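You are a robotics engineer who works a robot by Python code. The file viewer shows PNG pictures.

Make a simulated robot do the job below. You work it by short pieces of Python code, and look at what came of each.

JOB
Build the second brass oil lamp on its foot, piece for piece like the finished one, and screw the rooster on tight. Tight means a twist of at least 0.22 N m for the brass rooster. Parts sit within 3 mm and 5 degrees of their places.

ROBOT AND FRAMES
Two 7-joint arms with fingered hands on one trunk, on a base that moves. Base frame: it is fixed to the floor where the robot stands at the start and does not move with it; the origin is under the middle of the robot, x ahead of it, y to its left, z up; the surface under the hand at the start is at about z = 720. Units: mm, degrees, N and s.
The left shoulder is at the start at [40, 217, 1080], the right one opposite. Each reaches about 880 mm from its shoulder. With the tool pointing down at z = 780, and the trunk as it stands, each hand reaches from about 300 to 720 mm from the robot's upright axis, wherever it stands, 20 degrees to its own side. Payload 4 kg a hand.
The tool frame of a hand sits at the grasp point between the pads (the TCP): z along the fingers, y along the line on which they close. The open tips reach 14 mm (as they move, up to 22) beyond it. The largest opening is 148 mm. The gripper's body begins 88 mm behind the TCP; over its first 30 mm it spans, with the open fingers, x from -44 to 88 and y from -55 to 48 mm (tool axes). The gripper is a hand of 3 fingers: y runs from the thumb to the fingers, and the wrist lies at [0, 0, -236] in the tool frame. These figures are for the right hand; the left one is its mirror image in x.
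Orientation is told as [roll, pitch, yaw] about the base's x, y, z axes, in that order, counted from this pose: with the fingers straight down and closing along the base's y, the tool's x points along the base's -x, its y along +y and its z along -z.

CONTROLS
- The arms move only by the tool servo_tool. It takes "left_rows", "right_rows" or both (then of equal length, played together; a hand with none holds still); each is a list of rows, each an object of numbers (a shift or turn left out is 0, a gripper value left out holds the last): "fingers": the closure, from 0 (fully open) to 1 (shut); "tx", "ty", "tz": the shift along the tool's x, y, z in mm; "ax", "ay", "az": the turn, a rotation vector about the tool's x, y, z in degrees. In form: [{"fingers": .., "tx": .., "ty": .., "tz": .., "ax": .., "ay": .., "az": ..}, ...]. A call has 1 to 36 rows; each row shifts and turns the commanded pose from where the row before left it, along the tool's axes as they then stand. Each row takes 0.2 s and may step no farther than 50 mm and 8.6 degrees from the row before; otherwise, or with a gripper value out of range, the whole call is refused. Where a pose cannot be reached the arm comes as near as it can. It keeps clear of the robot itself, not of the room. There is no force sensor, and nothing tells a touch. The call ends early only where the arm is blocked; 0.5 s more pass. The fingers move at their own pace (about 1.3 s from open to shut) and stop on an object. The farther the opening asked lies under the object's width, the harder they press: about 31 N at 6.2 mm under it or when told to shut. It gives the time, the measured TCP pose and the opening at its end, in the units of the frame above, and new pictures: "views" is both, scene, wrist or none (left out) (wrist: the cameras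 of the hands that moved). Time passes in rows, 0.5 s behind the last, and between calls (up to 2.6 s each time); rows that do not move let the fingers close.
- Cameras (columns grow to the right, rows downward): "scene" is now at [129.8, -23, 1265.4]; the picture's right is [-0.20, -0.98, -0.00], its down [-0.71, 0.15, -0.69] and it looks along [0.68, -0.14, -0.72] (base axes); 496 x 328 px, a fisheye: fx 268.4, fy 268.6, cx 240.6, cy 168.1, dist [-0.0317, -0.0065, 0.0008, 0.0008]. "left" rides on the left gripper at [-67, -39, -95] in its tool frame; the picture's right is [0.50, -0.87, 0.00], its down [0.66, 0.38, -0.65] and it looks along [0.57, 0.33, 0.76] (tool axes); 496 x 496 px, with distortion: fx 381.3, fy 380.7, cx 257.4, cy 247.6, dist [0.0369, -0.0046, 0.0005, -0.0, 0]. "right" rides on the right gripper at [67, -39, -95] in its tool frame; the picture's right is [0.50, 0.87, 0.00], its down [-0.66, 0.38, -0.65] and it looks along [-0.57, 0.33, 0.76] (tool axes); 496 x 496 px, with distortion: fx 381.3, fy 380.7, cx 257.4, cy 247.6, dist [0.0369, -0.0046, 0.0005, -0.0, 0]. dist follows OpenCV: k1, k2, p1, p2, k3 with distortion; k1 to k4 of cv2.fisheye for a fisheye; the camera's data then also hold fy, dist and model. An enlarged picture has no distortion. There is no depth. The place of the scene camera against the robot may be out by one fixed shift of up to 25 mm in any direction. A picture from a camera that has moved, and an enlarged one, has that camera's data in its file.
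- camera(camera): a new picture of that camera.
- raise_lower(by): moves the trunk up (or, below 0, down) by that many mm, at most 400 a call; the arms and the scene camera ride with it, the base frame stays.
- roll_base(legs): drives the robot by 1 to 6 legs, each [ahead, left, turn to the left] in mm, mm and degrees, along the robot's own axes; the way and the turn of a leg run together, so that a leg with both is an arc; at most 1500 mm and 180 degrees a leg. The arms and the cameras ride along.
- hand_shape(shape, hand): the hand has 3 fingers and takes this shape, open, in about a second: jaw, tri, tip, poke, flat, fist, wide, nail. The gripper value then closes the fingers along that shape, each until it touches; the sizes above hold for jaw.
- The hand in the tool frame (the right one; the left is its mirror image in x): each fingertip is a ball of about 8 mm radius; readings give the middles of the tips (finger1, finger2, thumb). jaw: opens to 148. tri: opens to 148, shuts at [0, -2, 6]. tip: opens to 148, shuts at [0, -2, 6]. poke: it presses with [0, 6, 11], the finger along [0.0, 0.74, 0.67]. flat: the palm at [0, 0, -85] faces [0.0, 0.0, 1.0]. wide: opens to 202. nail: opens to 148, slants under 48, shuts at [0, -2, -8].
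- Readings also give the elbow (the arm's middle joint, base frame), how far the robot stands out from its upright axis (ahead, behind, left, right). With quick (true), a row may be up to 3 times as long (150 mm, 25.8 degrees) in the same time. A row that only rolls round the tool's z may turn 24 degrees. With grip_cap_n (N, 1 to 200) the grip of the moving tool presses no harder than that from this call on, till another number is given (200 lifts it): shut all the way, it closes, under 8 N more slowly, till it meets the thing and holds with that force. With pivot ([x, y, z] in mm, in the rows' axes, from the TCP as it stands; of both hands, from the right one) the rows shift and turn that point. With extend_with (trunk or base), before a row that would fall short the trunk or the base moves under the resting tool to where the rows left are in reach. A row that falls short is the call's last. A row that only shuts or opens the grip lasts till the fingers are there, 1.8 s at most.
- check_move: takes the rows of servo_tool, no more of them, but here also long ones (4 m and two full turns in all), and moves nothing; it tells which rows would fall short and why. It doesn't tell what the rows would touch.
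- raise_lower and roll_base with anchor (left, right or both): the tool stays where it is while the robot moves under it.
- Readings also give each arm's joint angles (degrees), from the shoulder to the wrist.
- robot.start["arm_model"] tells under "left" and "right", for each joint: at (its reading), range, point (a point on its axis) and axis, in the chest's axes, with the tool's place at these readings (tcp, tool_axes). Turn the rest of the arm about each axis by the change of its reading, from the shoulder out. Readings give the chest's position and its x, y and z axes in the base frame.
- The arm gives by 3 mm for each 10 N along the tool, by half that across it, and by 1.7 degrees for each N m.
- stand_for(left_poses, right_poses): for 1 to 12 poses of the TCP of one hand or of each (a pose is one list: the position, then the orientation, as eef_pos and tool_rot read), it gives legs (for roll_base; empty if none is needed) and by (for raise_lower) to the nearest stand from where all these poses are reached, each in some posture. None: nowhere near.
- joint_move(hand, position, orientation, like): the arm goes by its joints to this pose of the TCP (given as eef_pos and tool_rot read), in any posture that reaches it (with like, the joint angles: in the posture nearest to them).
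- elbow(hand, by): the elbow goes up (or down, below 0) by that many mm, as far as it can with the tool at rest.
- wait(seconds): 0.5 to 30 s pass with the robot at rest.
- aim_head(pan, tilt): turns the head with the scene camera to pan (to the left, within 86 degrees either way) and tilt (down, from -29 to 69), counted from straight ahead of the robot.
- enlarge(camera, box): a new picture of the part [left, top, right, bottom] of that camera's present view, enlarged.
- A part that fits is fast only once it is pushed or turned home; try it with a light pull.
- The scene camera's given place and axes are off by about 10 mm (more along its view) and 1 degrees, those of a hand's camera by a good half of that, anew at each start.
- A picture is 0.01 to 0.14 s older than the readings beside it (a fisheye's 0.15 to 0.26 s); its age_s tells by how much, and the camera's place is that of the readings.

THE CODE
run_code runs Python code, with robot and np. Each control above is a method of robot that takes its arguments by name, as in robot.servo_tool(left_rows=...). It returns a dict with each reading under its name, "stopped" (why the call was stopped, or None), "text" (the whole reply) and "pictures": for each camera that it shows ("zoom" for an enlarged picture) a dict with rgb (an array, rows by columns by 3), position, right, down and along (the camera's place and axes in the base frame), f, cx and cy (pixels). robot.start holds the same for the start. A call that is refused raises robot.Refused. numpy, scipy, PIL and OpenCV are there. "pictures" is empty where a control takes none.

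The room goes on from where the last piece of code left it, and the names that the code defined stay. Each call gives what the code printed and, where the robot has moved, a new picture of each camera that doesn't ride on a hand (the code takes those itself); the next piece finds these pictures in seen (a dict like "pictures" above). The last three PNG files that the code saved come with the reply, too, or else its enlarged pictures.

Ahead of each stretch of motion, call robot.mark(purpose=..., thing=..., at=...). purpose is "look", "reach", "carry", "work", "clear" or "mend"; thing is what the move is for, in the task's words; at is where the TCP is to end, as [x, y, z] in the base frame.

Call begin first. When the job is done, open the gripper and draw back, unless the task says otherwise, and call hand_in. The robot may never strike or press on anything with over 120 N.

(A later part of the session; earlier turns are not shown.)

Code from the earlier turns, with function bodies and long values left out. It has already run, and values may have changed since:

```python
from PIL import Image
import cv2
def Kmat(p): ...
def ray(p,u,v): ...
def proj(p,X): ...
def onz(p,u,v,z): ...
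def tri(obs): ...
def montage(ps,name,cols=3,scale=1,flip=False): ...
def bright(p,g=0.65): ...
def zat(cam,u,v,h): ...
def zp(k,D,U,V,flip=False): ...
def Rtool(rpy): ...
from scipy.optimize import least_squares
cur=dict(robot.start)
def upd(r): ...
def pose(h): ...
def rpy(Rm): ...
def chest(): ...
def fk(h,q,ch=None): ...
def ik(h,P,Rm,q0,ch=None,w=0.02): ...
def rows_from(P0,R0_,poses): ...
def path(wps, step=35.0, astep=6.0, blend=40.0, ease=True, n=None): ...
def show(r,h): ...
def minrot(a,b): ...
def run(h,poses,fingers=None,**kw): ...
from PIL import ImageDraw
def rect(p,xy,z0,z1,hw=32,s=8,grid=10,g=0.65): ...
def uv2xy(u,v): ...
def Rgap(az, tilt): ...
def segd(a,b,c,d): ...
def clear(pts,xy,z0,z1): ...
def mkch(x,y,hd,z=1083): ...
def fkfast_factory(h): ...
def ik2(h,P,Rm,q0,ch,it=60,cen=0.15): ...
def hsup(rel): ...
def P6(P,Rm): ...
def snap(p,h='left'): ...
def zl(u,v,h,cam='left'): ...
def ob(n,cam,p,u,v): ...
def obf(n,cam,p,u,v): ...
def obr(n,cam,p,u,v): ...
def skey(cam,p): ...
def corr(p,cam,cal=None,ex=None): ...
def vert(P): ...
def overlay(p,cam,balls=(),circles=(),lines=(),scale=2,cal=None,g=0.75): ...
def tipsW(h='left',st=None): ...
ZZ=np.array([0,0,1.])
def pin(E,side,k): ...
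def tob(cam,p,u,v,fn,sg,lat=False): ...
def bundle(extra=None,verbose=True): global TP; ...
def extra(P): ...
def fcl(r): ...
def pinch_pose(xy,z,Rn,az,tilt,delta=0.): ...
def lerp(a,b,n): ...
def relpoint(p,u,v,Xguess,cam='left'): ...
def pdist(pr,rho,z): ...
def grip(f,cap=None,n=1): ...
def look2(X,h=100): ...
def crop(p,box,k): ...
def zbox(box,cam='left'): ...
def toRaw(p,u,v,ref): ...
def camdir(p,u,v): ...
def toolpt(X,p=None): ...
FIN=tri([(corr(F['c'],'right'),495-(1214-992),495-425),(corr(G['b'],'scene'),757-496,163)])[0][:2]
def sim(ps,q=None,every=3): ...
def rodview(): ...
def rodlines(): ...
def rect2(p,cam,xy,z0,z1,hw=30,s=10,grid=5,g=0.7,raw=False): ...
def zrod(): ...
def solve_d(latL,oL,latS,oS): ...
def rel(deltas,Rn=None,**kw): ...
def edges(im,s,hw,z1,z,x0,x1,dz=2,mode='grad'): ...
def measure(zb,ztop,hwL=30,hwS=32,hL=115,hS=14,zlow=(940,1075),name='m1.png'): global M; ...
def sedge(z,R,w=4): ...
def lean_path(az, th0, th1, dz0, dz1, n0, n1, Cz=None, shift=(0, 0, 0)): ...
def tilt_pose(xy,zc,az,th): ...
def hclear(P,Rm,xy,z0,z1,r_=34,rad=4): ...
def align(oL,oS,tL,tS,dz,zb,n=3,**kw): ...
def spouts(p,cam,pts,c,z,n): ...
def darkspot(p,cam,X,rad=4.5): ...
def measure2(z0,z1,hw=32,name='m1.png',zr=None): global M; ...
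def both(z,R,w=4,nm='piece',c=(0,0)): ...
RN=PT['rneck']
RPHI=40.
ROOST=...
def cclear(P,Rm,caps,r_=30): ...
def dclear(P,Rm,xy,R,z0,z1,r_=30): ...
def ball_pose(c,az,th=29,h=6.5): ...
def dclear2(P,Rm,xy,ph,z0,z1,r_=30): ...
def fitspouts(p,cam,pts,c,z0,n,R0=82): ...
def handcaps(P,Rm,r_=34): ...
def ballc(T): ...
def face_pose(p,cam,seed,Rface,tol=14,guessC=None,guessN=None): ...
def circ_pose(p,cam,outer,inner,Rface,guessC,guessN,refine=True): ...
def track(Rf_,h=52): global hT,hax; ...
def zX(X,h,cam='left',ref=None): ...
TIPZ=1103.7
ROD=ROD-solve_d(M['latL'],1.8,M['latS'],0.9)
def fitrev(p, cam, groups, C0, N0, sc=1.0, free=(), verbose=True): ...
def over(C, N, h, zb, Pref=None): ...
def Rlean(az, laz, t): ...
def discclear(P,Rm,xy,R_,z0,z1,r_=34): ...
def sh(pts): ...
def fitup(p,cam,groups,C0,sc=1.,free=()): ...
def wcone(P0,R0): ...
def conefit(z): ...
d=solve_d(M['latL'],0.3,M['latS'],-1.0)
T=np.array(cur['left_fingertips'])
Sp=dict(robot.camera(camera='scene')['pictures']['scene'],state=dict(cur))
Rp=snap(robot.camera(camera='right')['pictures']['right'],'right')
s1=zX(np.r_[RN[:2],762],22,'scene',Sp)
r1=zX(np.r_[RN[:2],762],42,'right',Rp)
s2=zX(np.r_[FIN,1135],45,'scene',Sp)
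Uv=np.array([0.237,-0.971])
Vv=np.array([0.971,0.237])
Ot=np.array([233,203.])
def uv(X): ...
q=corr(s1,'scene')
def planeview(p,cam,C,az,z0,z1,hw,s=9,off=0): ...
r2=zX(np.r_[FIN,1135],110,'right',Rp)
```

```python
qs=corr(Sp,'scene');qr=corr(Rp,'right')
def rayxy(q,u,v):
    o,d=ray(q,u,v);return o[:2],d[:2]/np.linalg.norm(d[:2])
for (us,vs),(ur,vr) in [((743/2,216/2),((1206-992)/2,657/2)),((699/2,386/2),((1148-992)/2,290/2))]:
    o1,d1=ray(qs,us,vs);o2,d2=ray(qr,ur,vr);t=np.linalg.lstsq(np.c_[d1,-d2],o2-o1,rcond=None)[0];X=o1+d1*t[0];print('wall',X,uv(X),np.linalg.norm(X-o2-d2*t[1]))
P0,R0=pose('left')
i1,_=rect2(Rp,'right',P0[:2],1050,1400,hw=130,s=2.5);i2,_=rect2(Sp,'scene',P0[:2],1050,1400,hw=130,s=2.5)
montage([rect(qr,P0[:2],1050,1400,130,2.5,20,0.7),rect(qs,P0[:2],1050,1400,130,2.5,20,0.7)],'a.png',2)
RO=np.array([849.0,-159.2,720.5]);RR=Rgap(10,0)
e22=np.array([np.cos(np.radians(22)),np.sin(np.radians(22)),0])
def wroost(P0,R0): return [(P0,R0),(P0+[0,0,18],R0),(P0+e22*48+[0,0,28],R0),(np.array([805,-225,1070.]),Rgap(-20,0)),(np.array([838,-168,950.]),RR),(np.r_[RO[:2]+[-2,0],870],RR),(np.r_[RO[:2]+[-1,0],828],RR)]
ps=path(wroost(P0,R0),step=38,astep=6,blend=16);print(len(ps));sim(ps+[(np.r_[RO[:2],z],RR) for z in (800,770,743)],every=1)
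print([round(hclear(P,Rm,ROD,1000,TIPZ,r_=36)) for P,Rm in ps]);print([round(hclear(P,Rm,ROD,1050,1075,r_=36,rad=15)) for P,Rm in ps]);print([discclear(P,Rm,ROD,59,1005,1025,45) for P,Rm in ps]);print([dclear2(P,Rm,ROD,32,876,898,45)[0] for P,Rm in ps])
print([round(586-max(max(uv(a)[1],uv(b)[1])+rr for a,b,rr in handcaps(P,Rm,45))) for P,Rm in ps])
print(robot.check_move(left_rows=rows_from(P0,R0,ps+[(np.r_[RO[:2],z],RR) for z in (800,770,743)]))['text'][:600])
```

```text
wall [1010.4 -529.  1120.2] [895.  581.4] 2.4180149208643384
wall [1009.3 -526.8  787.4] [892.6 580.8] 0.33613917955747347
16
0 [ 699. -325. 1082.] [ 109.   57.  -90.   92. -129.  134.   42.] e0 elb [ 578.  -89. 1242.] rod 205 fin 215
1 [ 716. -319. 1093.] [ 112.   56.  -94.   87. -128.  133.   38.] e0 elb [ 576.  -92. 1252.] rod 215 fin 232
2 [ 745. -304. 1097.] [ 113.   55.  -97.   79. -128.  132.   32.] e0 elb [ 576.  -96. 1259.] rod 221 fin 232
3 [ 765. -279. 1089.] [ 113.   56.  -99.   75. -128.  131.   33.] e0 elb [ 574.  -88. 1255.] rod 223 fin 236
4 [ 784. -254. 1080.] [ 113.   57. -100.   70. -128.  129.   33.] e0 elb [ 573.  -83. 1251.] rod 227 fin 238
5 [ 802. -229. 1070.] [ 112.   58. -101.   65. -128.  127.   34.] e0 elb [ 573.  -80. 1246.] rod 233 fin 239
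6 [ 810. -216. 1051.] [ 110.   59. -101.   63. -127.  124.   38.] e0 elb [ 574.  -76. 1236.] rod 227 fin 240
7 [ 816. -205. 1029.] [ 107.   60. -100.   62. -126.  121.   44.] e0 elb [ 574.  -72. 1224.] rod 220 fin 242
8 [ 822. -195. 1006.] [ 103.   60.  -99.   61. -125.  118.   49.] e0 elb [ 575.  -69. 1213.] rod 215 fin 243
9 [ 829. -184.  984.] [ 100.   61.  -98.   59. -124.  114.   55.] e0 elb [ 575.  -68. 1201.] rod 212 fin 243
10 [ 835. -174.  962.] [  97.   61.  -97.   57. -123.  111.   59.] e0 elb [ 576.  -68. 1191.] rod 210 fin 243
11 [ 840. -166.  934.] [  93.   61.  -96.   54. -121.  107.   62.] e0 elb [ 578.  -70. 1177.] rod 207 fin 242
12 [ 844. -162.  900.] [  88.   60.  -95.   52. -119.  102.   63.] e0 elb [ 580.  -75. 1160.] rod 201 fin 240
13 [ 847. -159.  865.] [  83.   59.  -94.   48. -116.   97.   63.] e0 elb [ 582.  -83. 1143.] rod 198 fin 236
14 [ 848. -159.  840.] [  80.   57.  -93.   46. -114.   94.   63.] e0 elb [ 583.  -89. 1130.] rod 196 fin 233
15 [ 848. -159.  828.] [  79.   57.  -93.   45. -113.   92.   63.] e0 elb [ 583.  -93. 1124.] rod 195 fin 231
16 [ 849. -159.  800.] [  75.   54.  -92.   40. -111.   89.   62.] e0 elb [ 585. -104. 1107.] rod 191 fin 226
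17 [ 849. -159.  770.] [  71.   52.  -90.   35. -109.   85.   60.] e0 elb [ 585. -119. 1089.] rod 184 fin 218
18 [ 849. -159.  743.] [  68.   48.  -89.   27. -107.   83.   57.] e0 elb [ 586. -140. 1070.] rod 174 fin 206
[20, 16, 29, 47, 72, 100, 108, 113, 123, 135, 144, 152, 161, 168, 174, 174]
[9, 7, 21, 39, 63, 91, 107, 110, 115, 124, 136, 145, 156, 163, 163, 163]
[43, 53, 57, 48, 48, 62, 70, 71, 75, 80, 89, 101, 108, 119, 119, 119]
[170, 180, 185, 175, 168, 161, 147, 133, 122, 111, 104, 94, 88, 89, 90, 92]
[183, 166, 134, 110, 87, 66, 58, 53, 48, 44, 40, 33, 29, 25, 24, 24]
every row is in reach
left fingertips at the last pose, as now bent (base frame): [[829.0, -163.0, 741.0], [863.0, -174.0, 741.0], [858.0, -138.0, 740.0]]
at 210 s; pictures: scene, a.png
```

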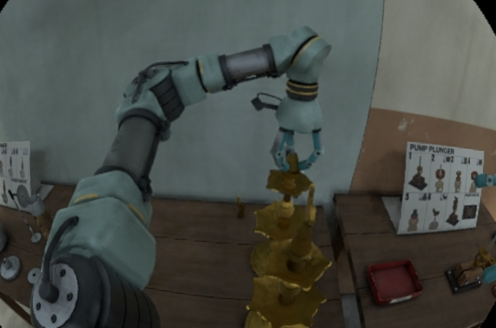

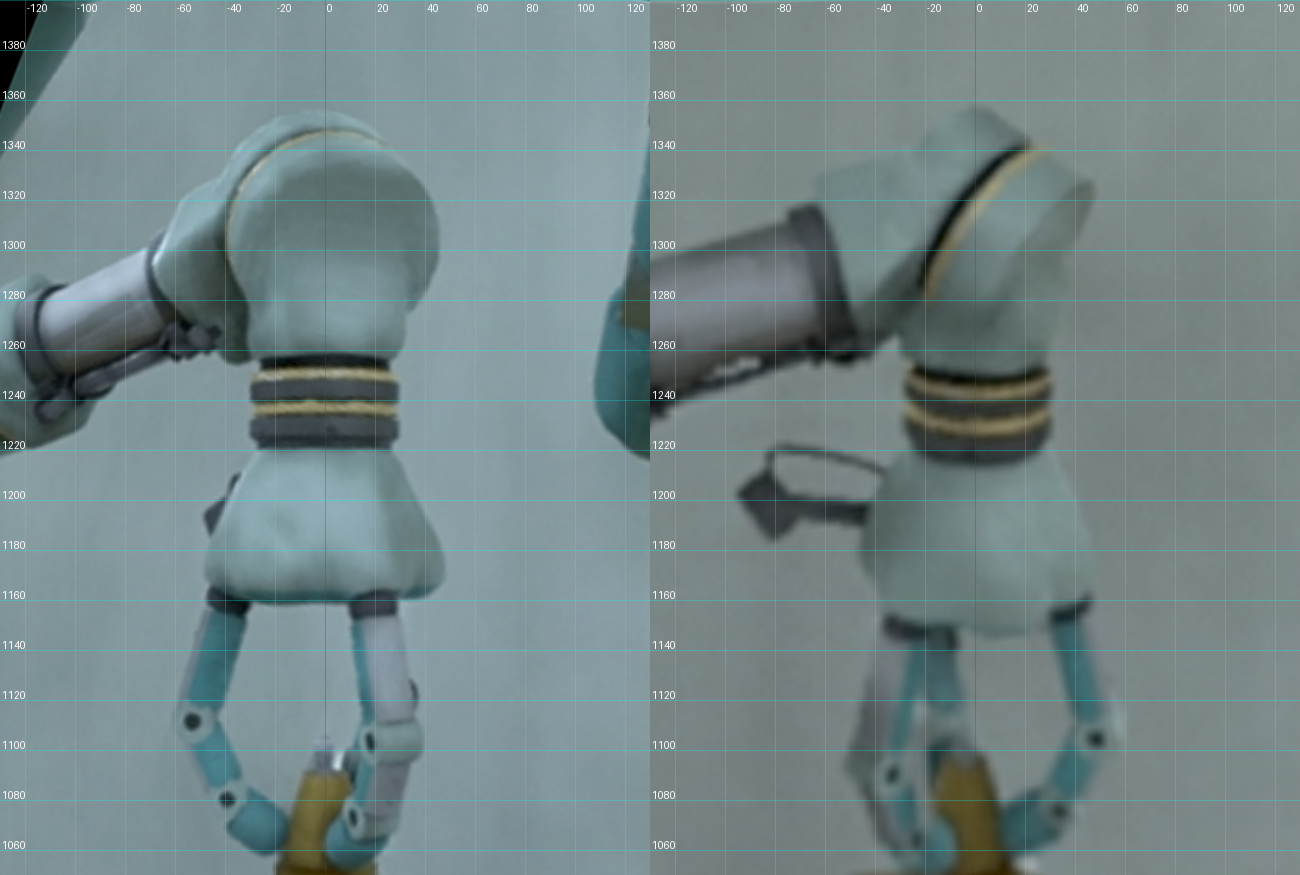

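```python
robot.mark(purpose='clear',thing='brass cone',at=[745,-304,1105])
grip(fcl(37),200)
P0,R0=pose('left')
w=wroost(P0,R0);w[1]=(P0+[0,0,26],R0);w[2]=(P0+e22*48+[0,0,36],R0)
ps=path(w,step=38,astep=6,blend=16)
robot.mark(purpose='reach',thing='brass rooster',at=[RO[0],RO[1],742])
run('left',ps,fingers=[fcl(37)]*3+[fcl(45)]*(len(ps)-3))
Lp,Sp=zrod()
e40=np.array([np.cos(np.radians(40)),np.sin(np.radians(40)),0])
def roostov(p,cam,B,az,scale=2,N=ZZ,extra=()):
    e=np.array([np.cos(np.radians(az)),np.sin(np.radians(az)),0]);e=e-N*(e@N)
    pts=[(4.5,33),(15,40),(19,53),(19,60),(27,67),(21,71),(15,81),(8,77),(8,69),(3,55),(-6,54),(-17,71),(-26,71),(-32,58),(-30,42),(-15,39),(-4.5,33)]
    L=[(B+e*a+N*b,B+e*c+N*d,'lime') for (a,b),(c,d) in zip(pts,pts[1:])]
    return overlay(p,cam,circles=[(B+N*5,11.8,N,'red'),(B+N*19,8,N,'red'),(B+N*27,3.8,N,'red')],lines=L+list(extra),scale=scale)
z1=zX(RO+[0,0,45],125,'left',Lp)
montage([roostov(Lp,'left',RO,40),np.array(Image.fromarray(bright(z1,0.75)).resize((992,992),Image.LANCZOS))],'a.png',2)
measure2(1040,1120,hw=30,zr=[1098])
```

```text
left pos [699.1, -326.9, 1069.6] rot [-0.6, -0.7, 111.8] open 57.9 q [105.8, 57.5, -87.9, 94.4, -130.0, 133.0, 43.7] elbow [580.8, -82.6, 1231.4] stopped None t 211.1
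[[-31.0, 18.1, 5.9], [30.8, 18.0, 6.2], [-0.1, -36.4, 6.0]] [35.9 35.7 36.4]
left pos [845.6, -159.5, 830.1] rot [0.0, 0.1, 160.0] open 73.4 q [73.0, 58.0, -79.6, 47.9, -123.3, 96.8, 63.0] elbow [579.0, -79.9, 1110.0] stopped None t 215.0
rod z1098 R -6.45 1.45 mid -2.50 | S -4.05 1.05 mid -1.50
at 215 s; pictures: scene, a.png, m1.png
```

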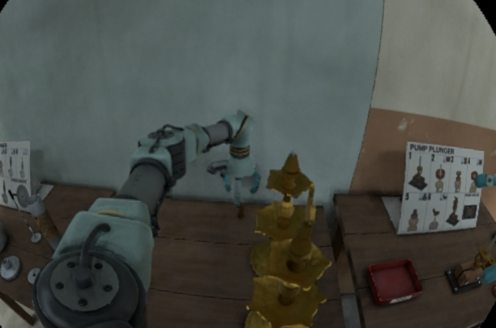

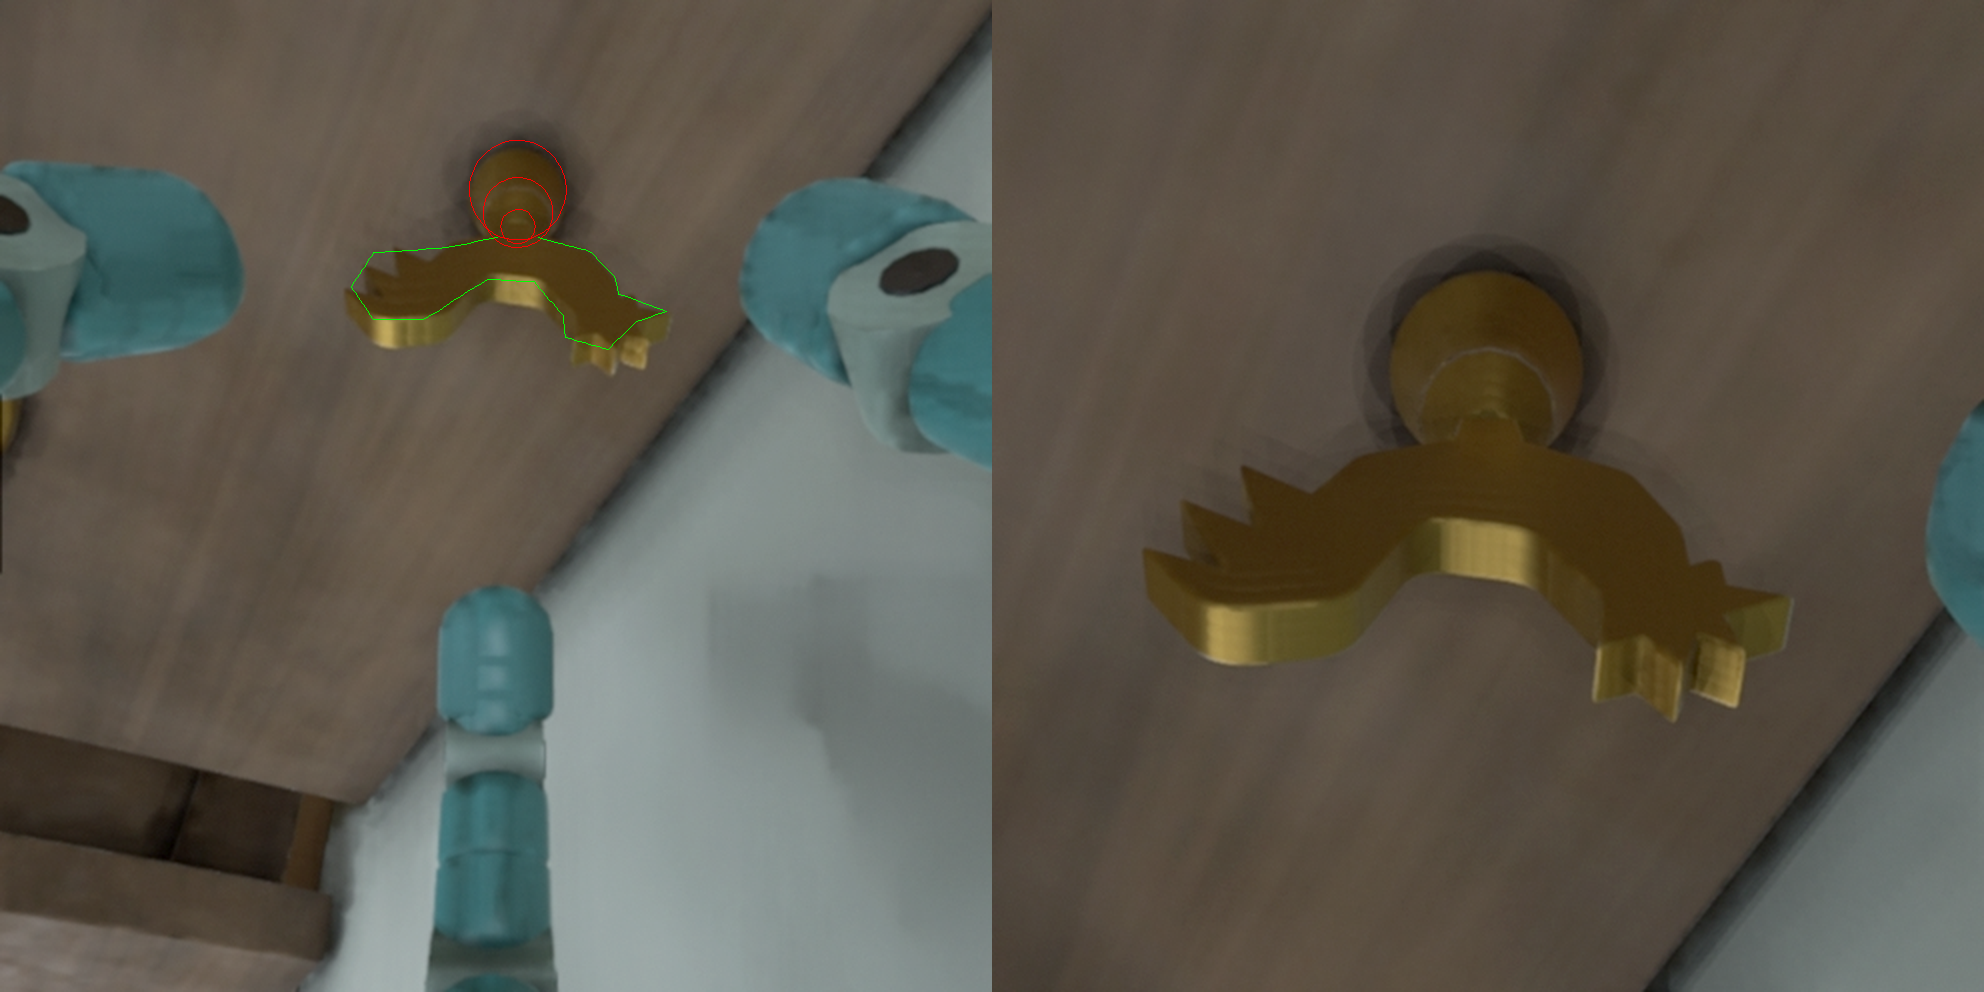

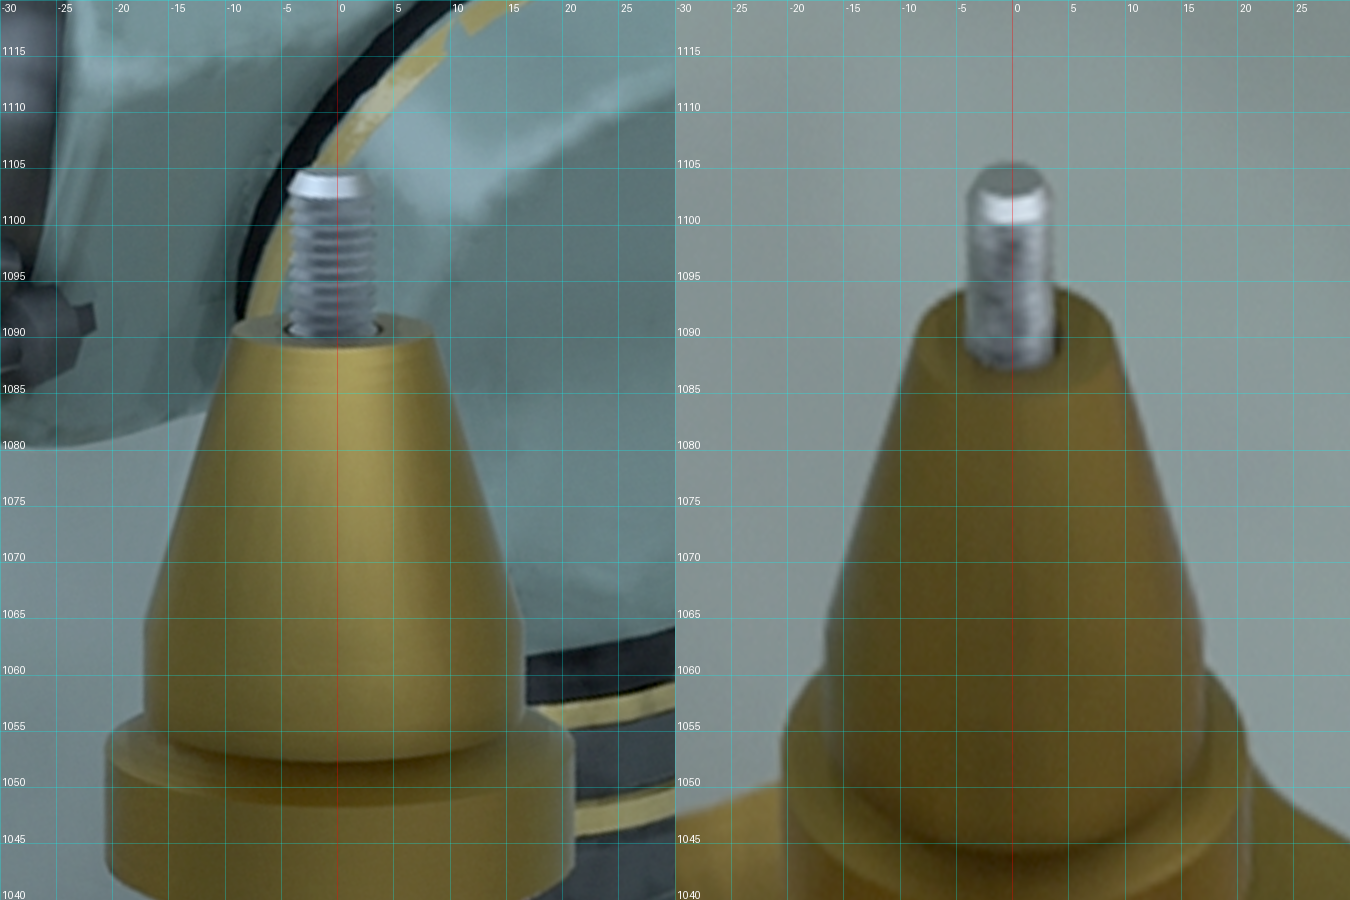

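```python
zA=z1;LpA=Lp
q=corr(z1,'left')
g=[(sh([(1391,365),(1405,318),(1440,284),(1487,271),(1535,284),(1568,318),(1583,365),(1572,415),(1402,412)]),11.8,5),
(sh([(1421,410),(1440,367),(1488,349),(1535,367),(1555,412)]),8,19)]
def fitxy(p,cam,groups,B0,sc):
    q=corr(p,cam)
    def f(x): return np.concatenate([np.linalg.norm(np.array([onz(q,(u+.5)/sc-.5,(v+.5)/sc-.5,B0[2]+g[2]) for u,v in g[0]])[:,:2]-x,axis=1)-g[1] for g in groups])
    s=least_squares(f,B0[:2]);print(s.x,s.fun.round(1));return np.r_[s.x,B0[2]]
RO=fitxy(z1,'left',g[:1],RO,2);fitxy(z1,'left',g[1:],RO,2)
a=onz(q,(1245-992)/2,664/2,720.5+71);b=onz(q,(1676-992)/2,720/2,720.5+81);print(a,b,np.degrees(np.arctan2(*(b-a)[1::-1])))
robot.mark(purpose='reach',thing='brass rooster',at=[RO[0],RO[1],742])
run('left',[(np.r_[RO[:2],z],RR) for z in (822,803,782,764,752,746)],fingers=[fcl(45)]*4+[fcl(38),fcl(32)])
Lp,Sp=zrod();print(toolpt(RO),cur['left_fingertips'])
s1=zX(RO+[0,0,35],16,'scene',Sp)
montage([roostov(Lp,'left',RO,40),roostov(s1,'scene',RO,40)],'a.png',2)
```

```text
[ 850.2 -160.5] [ 0.1  0.1  0.   0.   0.  -0.1  0.1  0.2  0. ]
[ 850.5 -160.9] [-0.2  0.1 -0.   0.  -0.1]
[ 835.4 -178.   791.5] [ 864.8 -152.6  801.5] 40.73934569569395
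left pos [853.4, -159.8, 744.9] rot [-0.1, 0.1, 160.0] open 47.6 q [65.2, 47.5, -76.3, 26.9, -118.2, 86.5, 55.6] elbow [582.1, -137.4, 1062.7] stopped None t 217.3
[-2.8  1.8 24.4] [[-26.7, 15.2, 5.8], [26.7, 15.7, 5.6], [0.3, -31.9, 5.8]]
at 217 s; pictures: scene, a.png
```

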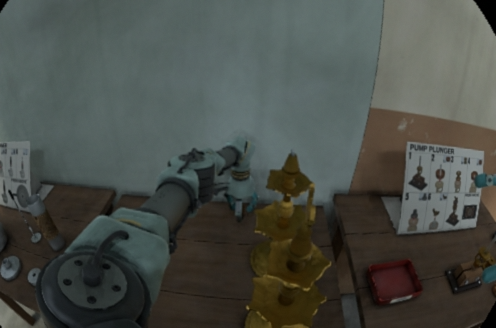

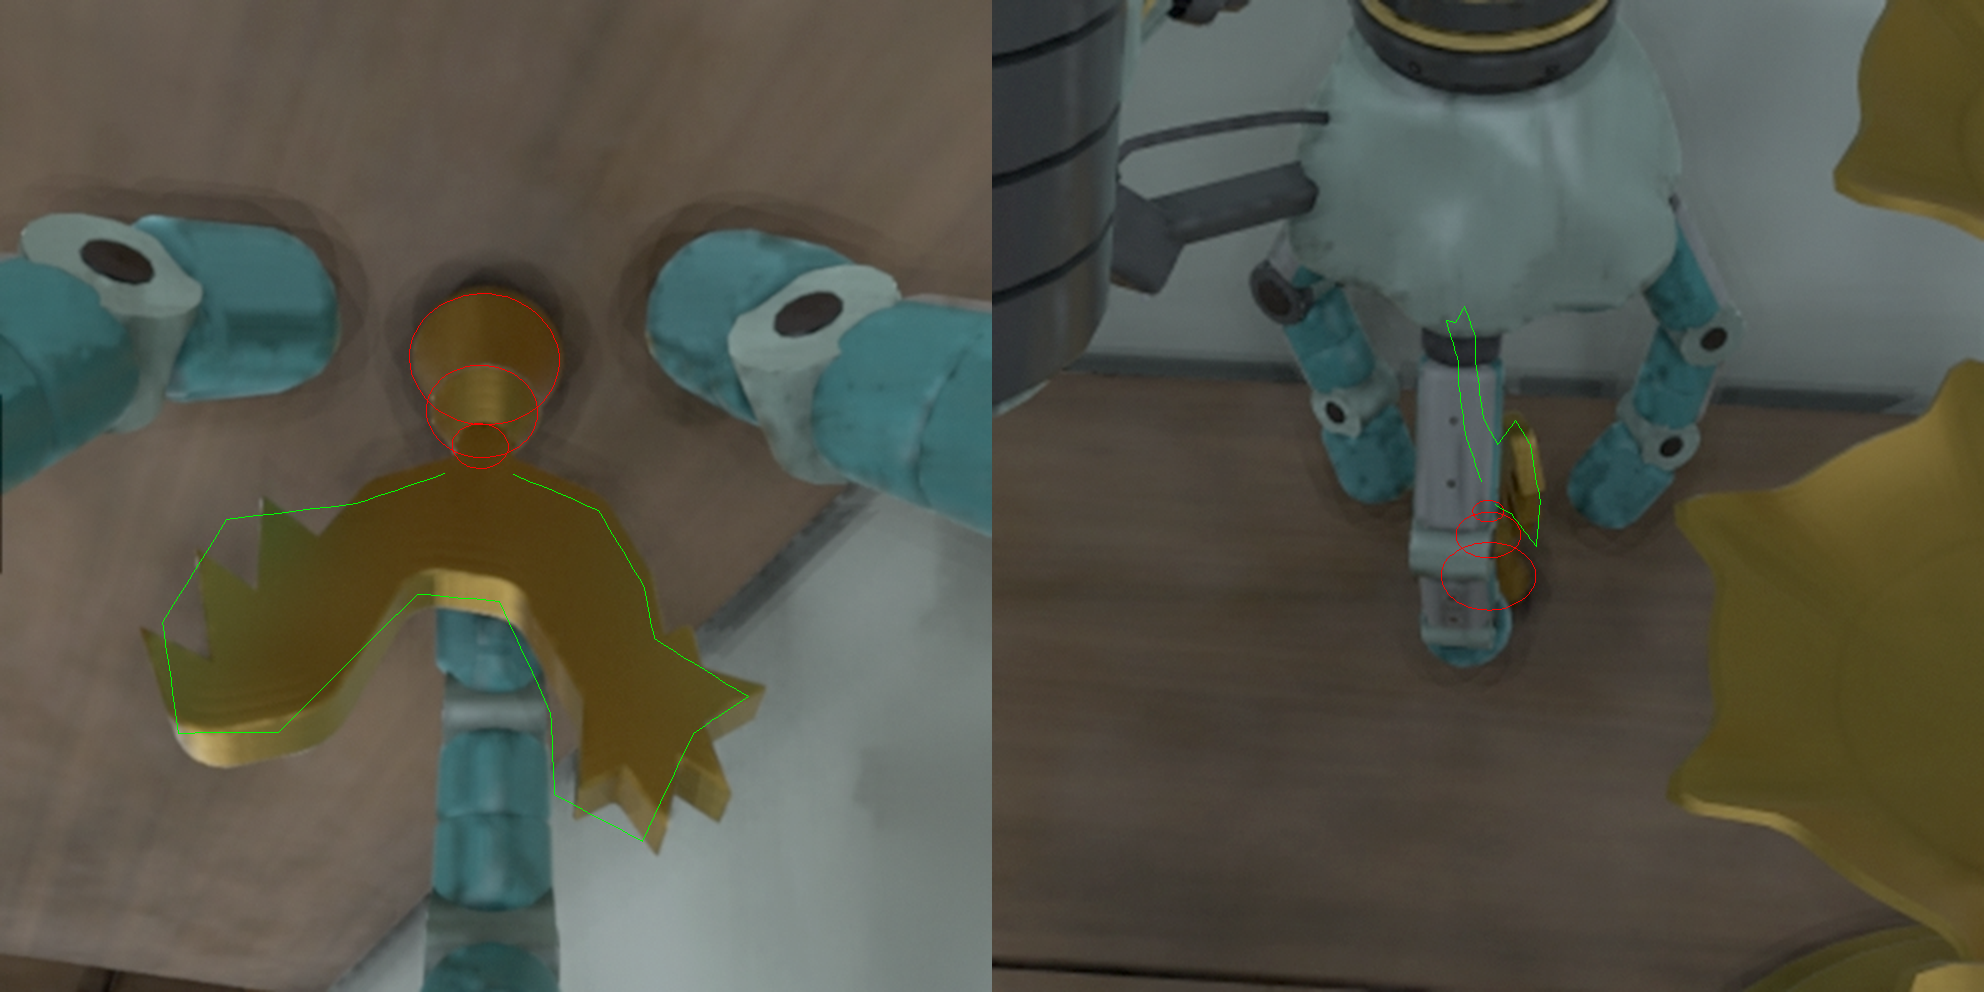

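```python
zB=snap(zl(243,190,62,'left'));LpB=Lp
qa=corr(zA,'left');qb=corr(LpB,'left')
def tri2(q1,u1,q2,u2):
    o1,d1=ray(q1,*u1);o2,d2=ray(q2,*u2);t=np.linalg.lstsq(np.c_[d1,-d2],o2-o1,rcond=None)[0];X=(o1+d1*t[0]+o2+d2*t[1])/2;return X,np.linalg.norm(o1+d1*t[0]-o2-d2*t[1])
for nm,ua,ub in [('tail1',(1243,464),(262,497)),('tail2',(1184,500),(197,548)),('tail3',(1144,547),(141,626)),('beak',(1790,596),(765,686)),('comb',(1676,720),(657,855))]:
    X,e=tri2(qa,((ua[0]-992)/2-.25,ua[1]/2-.25),qb,(ub[0]/2-.25,ub[1]/2-.25));print(nm,X,round(e,2),'along %.1f across %.1f h %.1f'%((X-RO)@e40,(X-RO)@np.cross(ZZ,e40),X[2]-720.5))
Image.fromarray(bright(zB,0.6)).resize((1488,1488),Image.LANCZOS).save('a.png')
```

```text
tail1 [ 828.9 -174.9  761.4] 0.22 along -25.6 across 2.7 h 40.9
tail2 [ 825.2 -178.3  769.9] 0.1 along -30.6 across 2.4 h 49.4
tail3 [ 823.6 -179.5  781. ] 0.31 along -32.6 across 2.6 h 60.5
beak [ 870.7 -141.3  787.4] 0.61 along 28.0 across 1.5 h 66.9
comb [ 865.3 -152.7  800.8] 0.44 along 16.5 across -3.7 h 80.3
at 217 s; pictures: a.png
```

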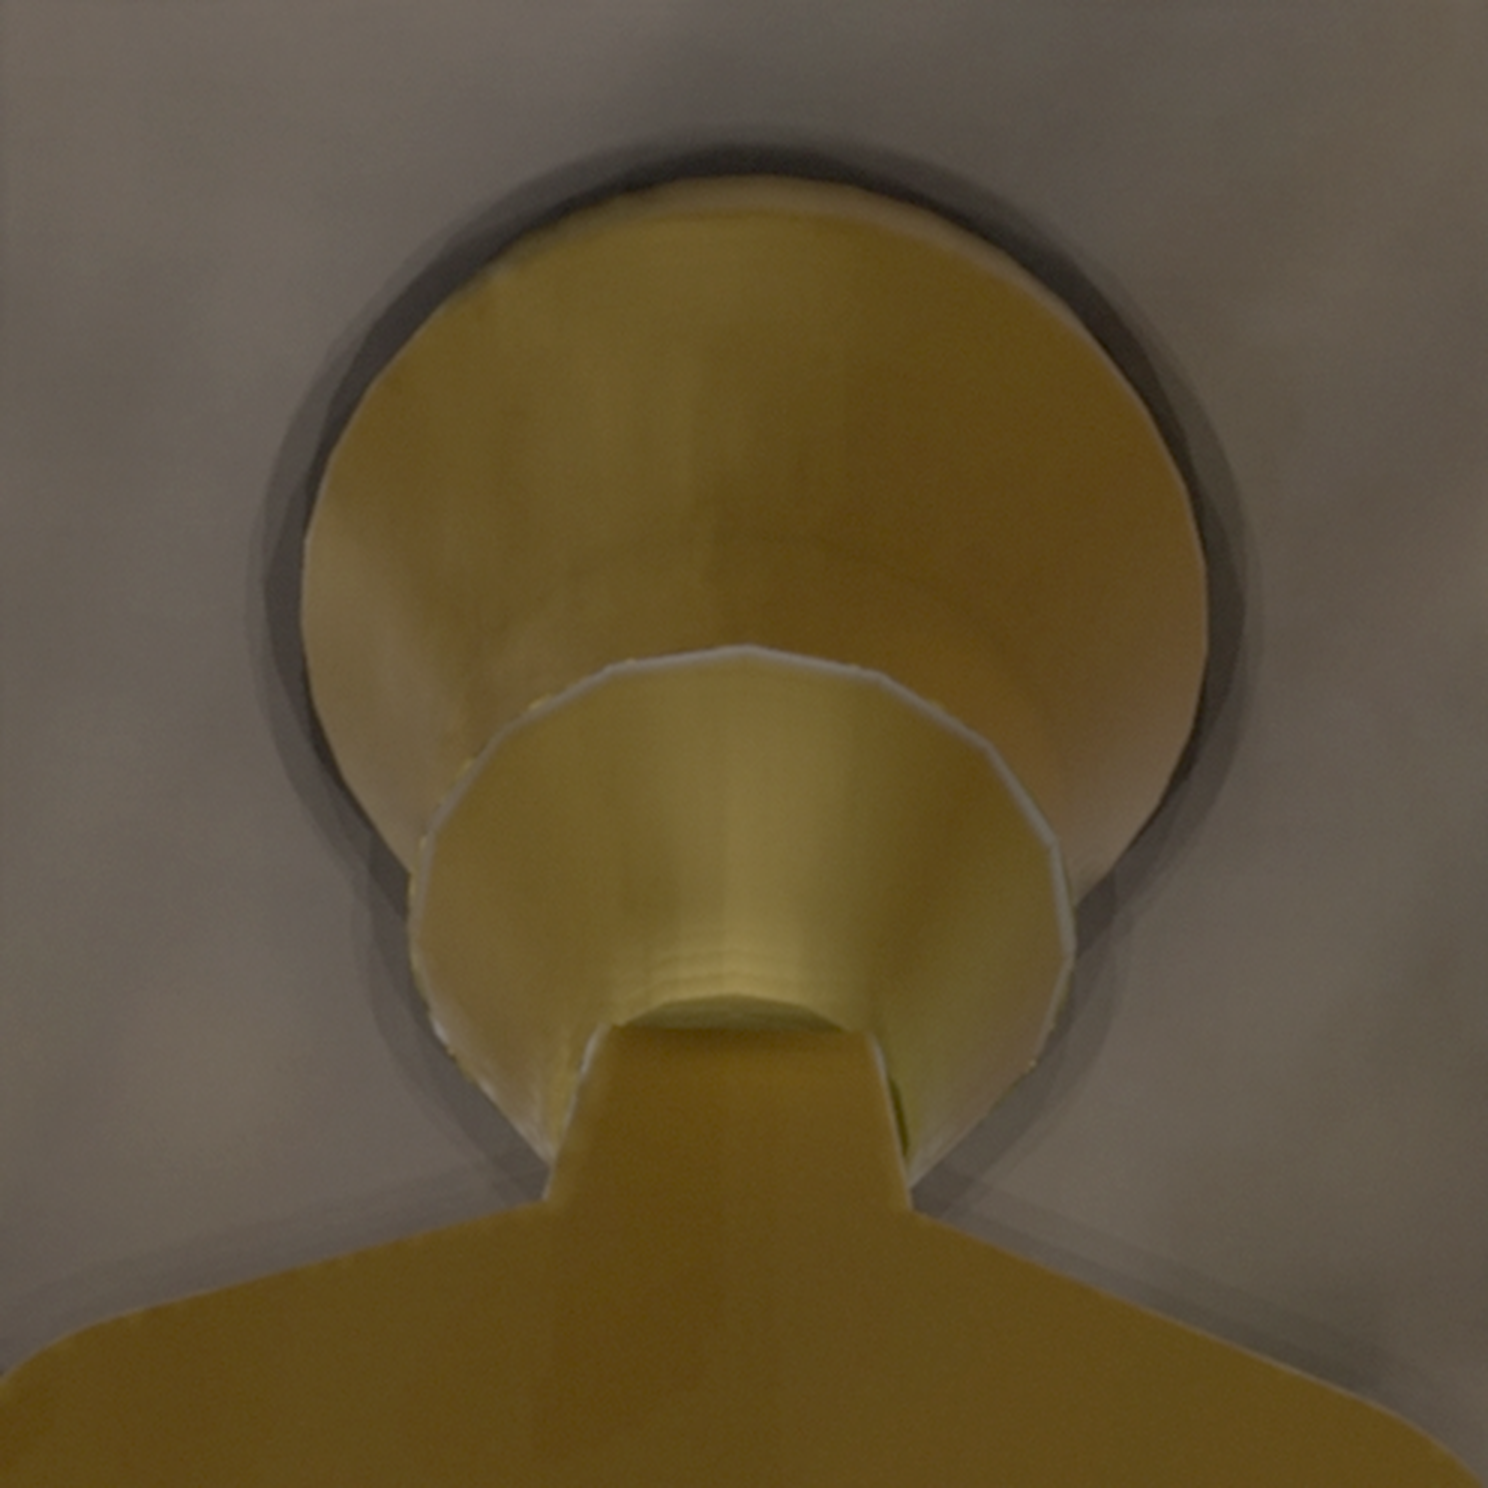

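```python
gB=[([(301,600),(332,460),(450,305),(580,236),(745,207),(900,226),(1070,315),(1185,485),(1209,640),(1190,745),(335,775)],11.8,5),
([(412,940),(428,840),(495,738),(610,668),(745,646),(880,670),(990,743),(1058,843),(1075,945),(1055,1030),(442,1035)],7.9,19.2)]
RO=np.r_[RO[:2],720.3]
b1=fitxy(zB,'left',gB[:1],RO,3);b2=fitxy(zB,'left',gB[1:],RO,3)
RO=(b1+b2)/2;P0,R0=pose('left');print(RO,toolpt(RO+[0,0,17]))
d=(RO-P0)[:2]*0.7
rel([np.r_[d*0.7,-1.5],np.r_[d,-2.8],np.r_[d,-2.8]],fingers=[fcl(27),fcl(23),fcl(23)])
Lp,Sp=zrod();print(toolpt(RO+[0,0,17]),cur['left_fingertips'])
zC=snap(zl(247,195,100,'left'))
montage([roostov(Lp,'left',RO,40),roostov(zC,'left',RO,40)],'a.png',2)
```

```text
[ 850.5 -159.9] [ 0.1  0.   0.  -0.  -0.   0.1  0.2  0.1  0.1  0.3  0.5]
[ 850.6 -159.9] [ 0.1 -0.  -0.   0.   0.   0.1 -0.  -0.   0.   0.1  0.1]
[ 850.5 -159.9  720.3] [-2.7  1.1  7.6]
left pos [850.7, -161.0, 743.4] rot [-0.1, 0.1, 160.1] open 29.7 q [64.5, 48.4, -76.2, 29.1, -118.2, 86.1, 57.1] elbow [579.6, -131.9, 1062.8] stopped None t 219.3
[-0.6 -1.   6.1] [[-20.0, 12.1, 5.5], [21.2, 11.5, 6.5], [0.0, -23.1, 6.0]]
at 219 s; pictures: scene, a.png
```

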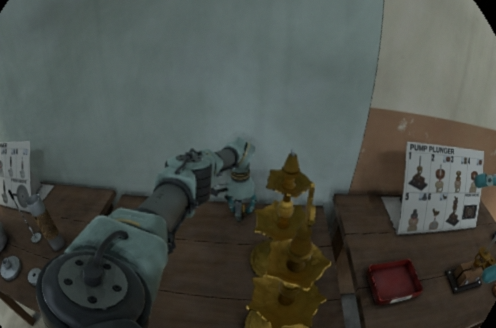

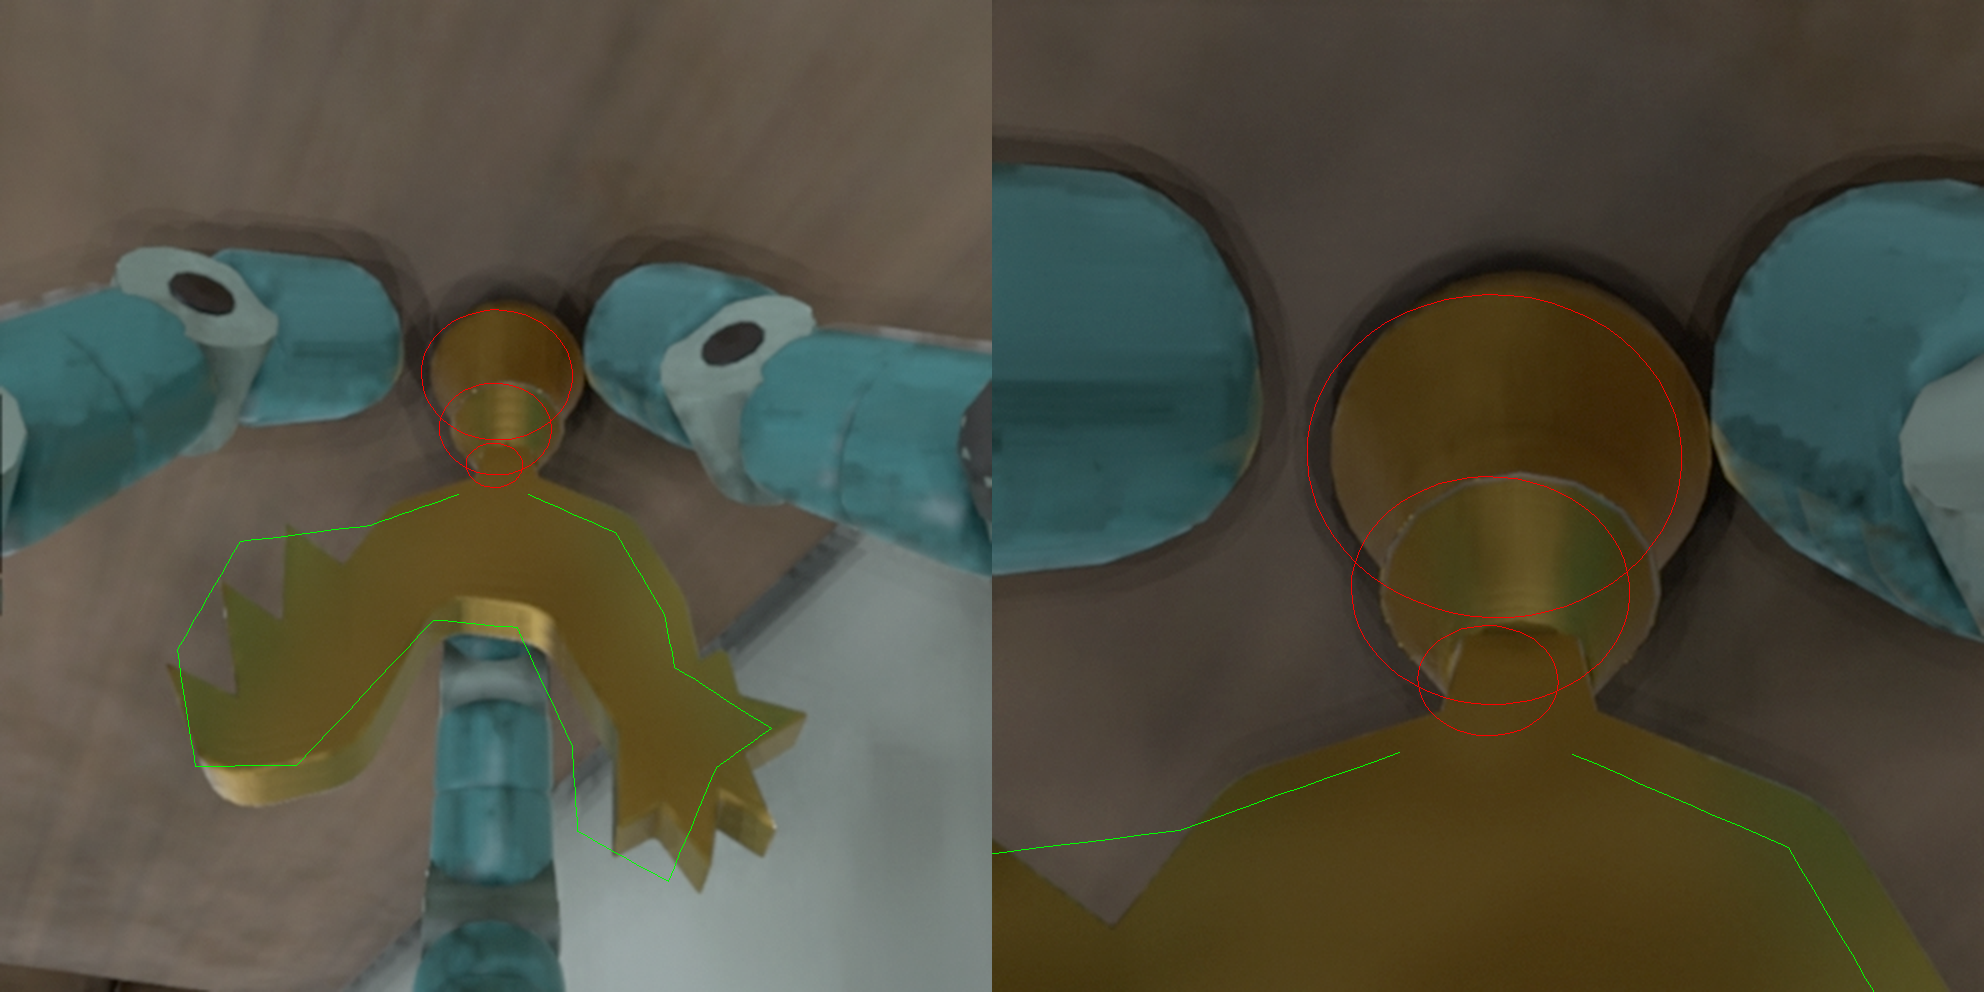

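```python
d=e40*1.2+np.array([0,0,-1.0])
rel([d,d])
zC=snap(zl(247,195,100,'left'));print(toolpt(RO+[0,0,17]))
Image.fromarray(roostov(zC,'left',RO,40)).save('a.png')
```

```text
left pos [851.5, -160.8, 741.5] rot [-0.1, 0.1, 160.0] open 29.9 q [64.6, 47.8, -76.1, 27.7, -118.1, 86.0, 56.2] elbow [581.0, -135.7, 1062.0] stopped None t 220.6
[-1.2 -0.5  4.2]
at 221 s; pictures: scene, a.png
```

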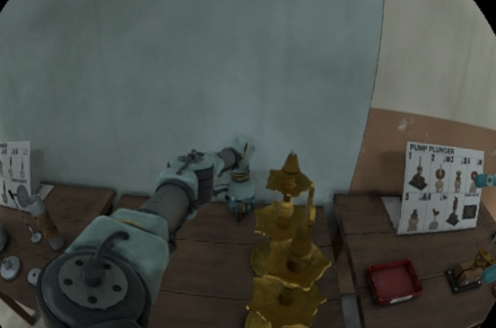

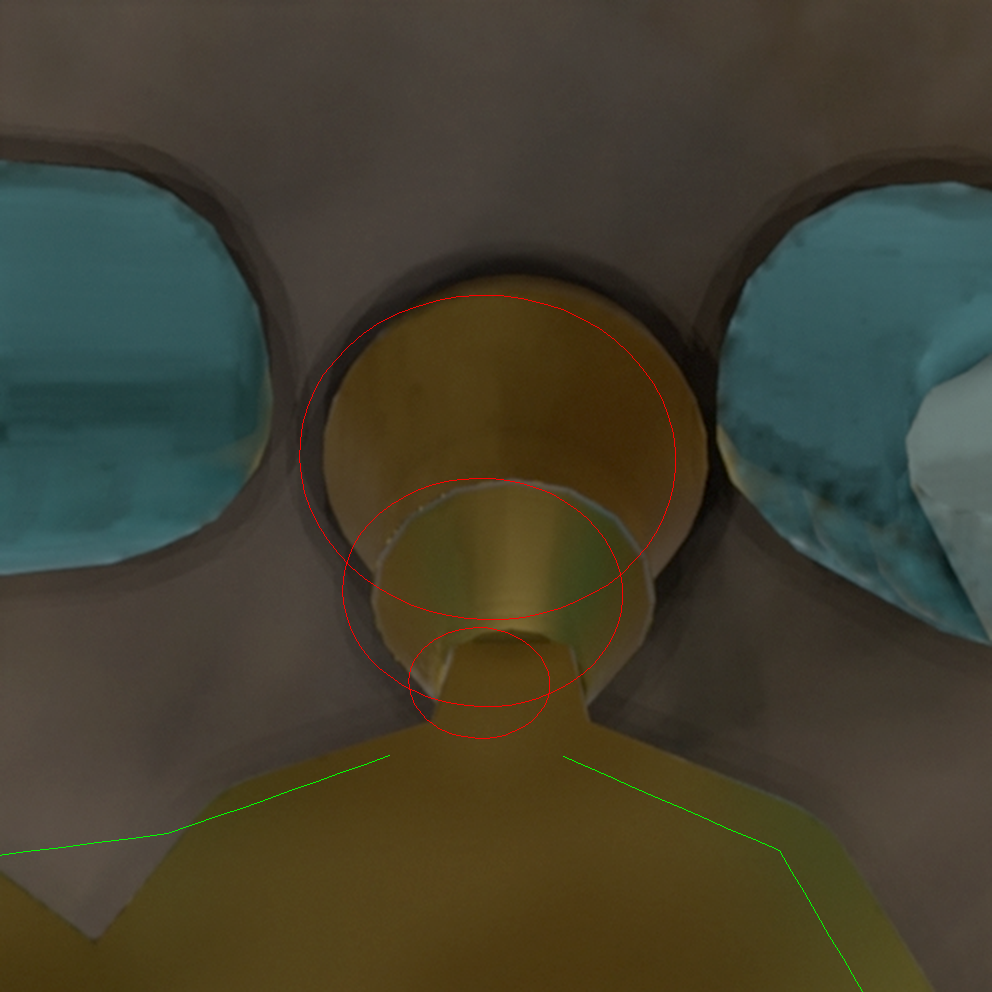

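```python
d=e40*0.7
rel([d]*7,fingers=1.0,grip_cap_n=5)
T=np.array(cur['left_fingertips']);print(T.tolist(),np.linalg.norm(T[:,:2],axis=1))
Lp,Sp=zrod();zC=snap(zl(247,195,100,'left'))
montage([roostov(Lp,'left',RO+e40*1.7,40),roostov(zC,'left',RO+e40*1.7,40)],'a.png',2)
```

```text
left pos [850.8, -159.8, 741.6] rot [-0.1, 0.1, 160.0] open 11.9 q [64.7, 47.6, -76.1, 26.9, -118.0, 86.0, 55.7] elbow [584.6, -139.3, 1064.5] stopped None t 222.9
[[-11.2, 5.1, 5.9], [12.1, 6.7, 5.9], [0.1, -14.1, 5.6]] [12.3 13.8 14.1]
at 223 s; pictures: scene, a.png
```

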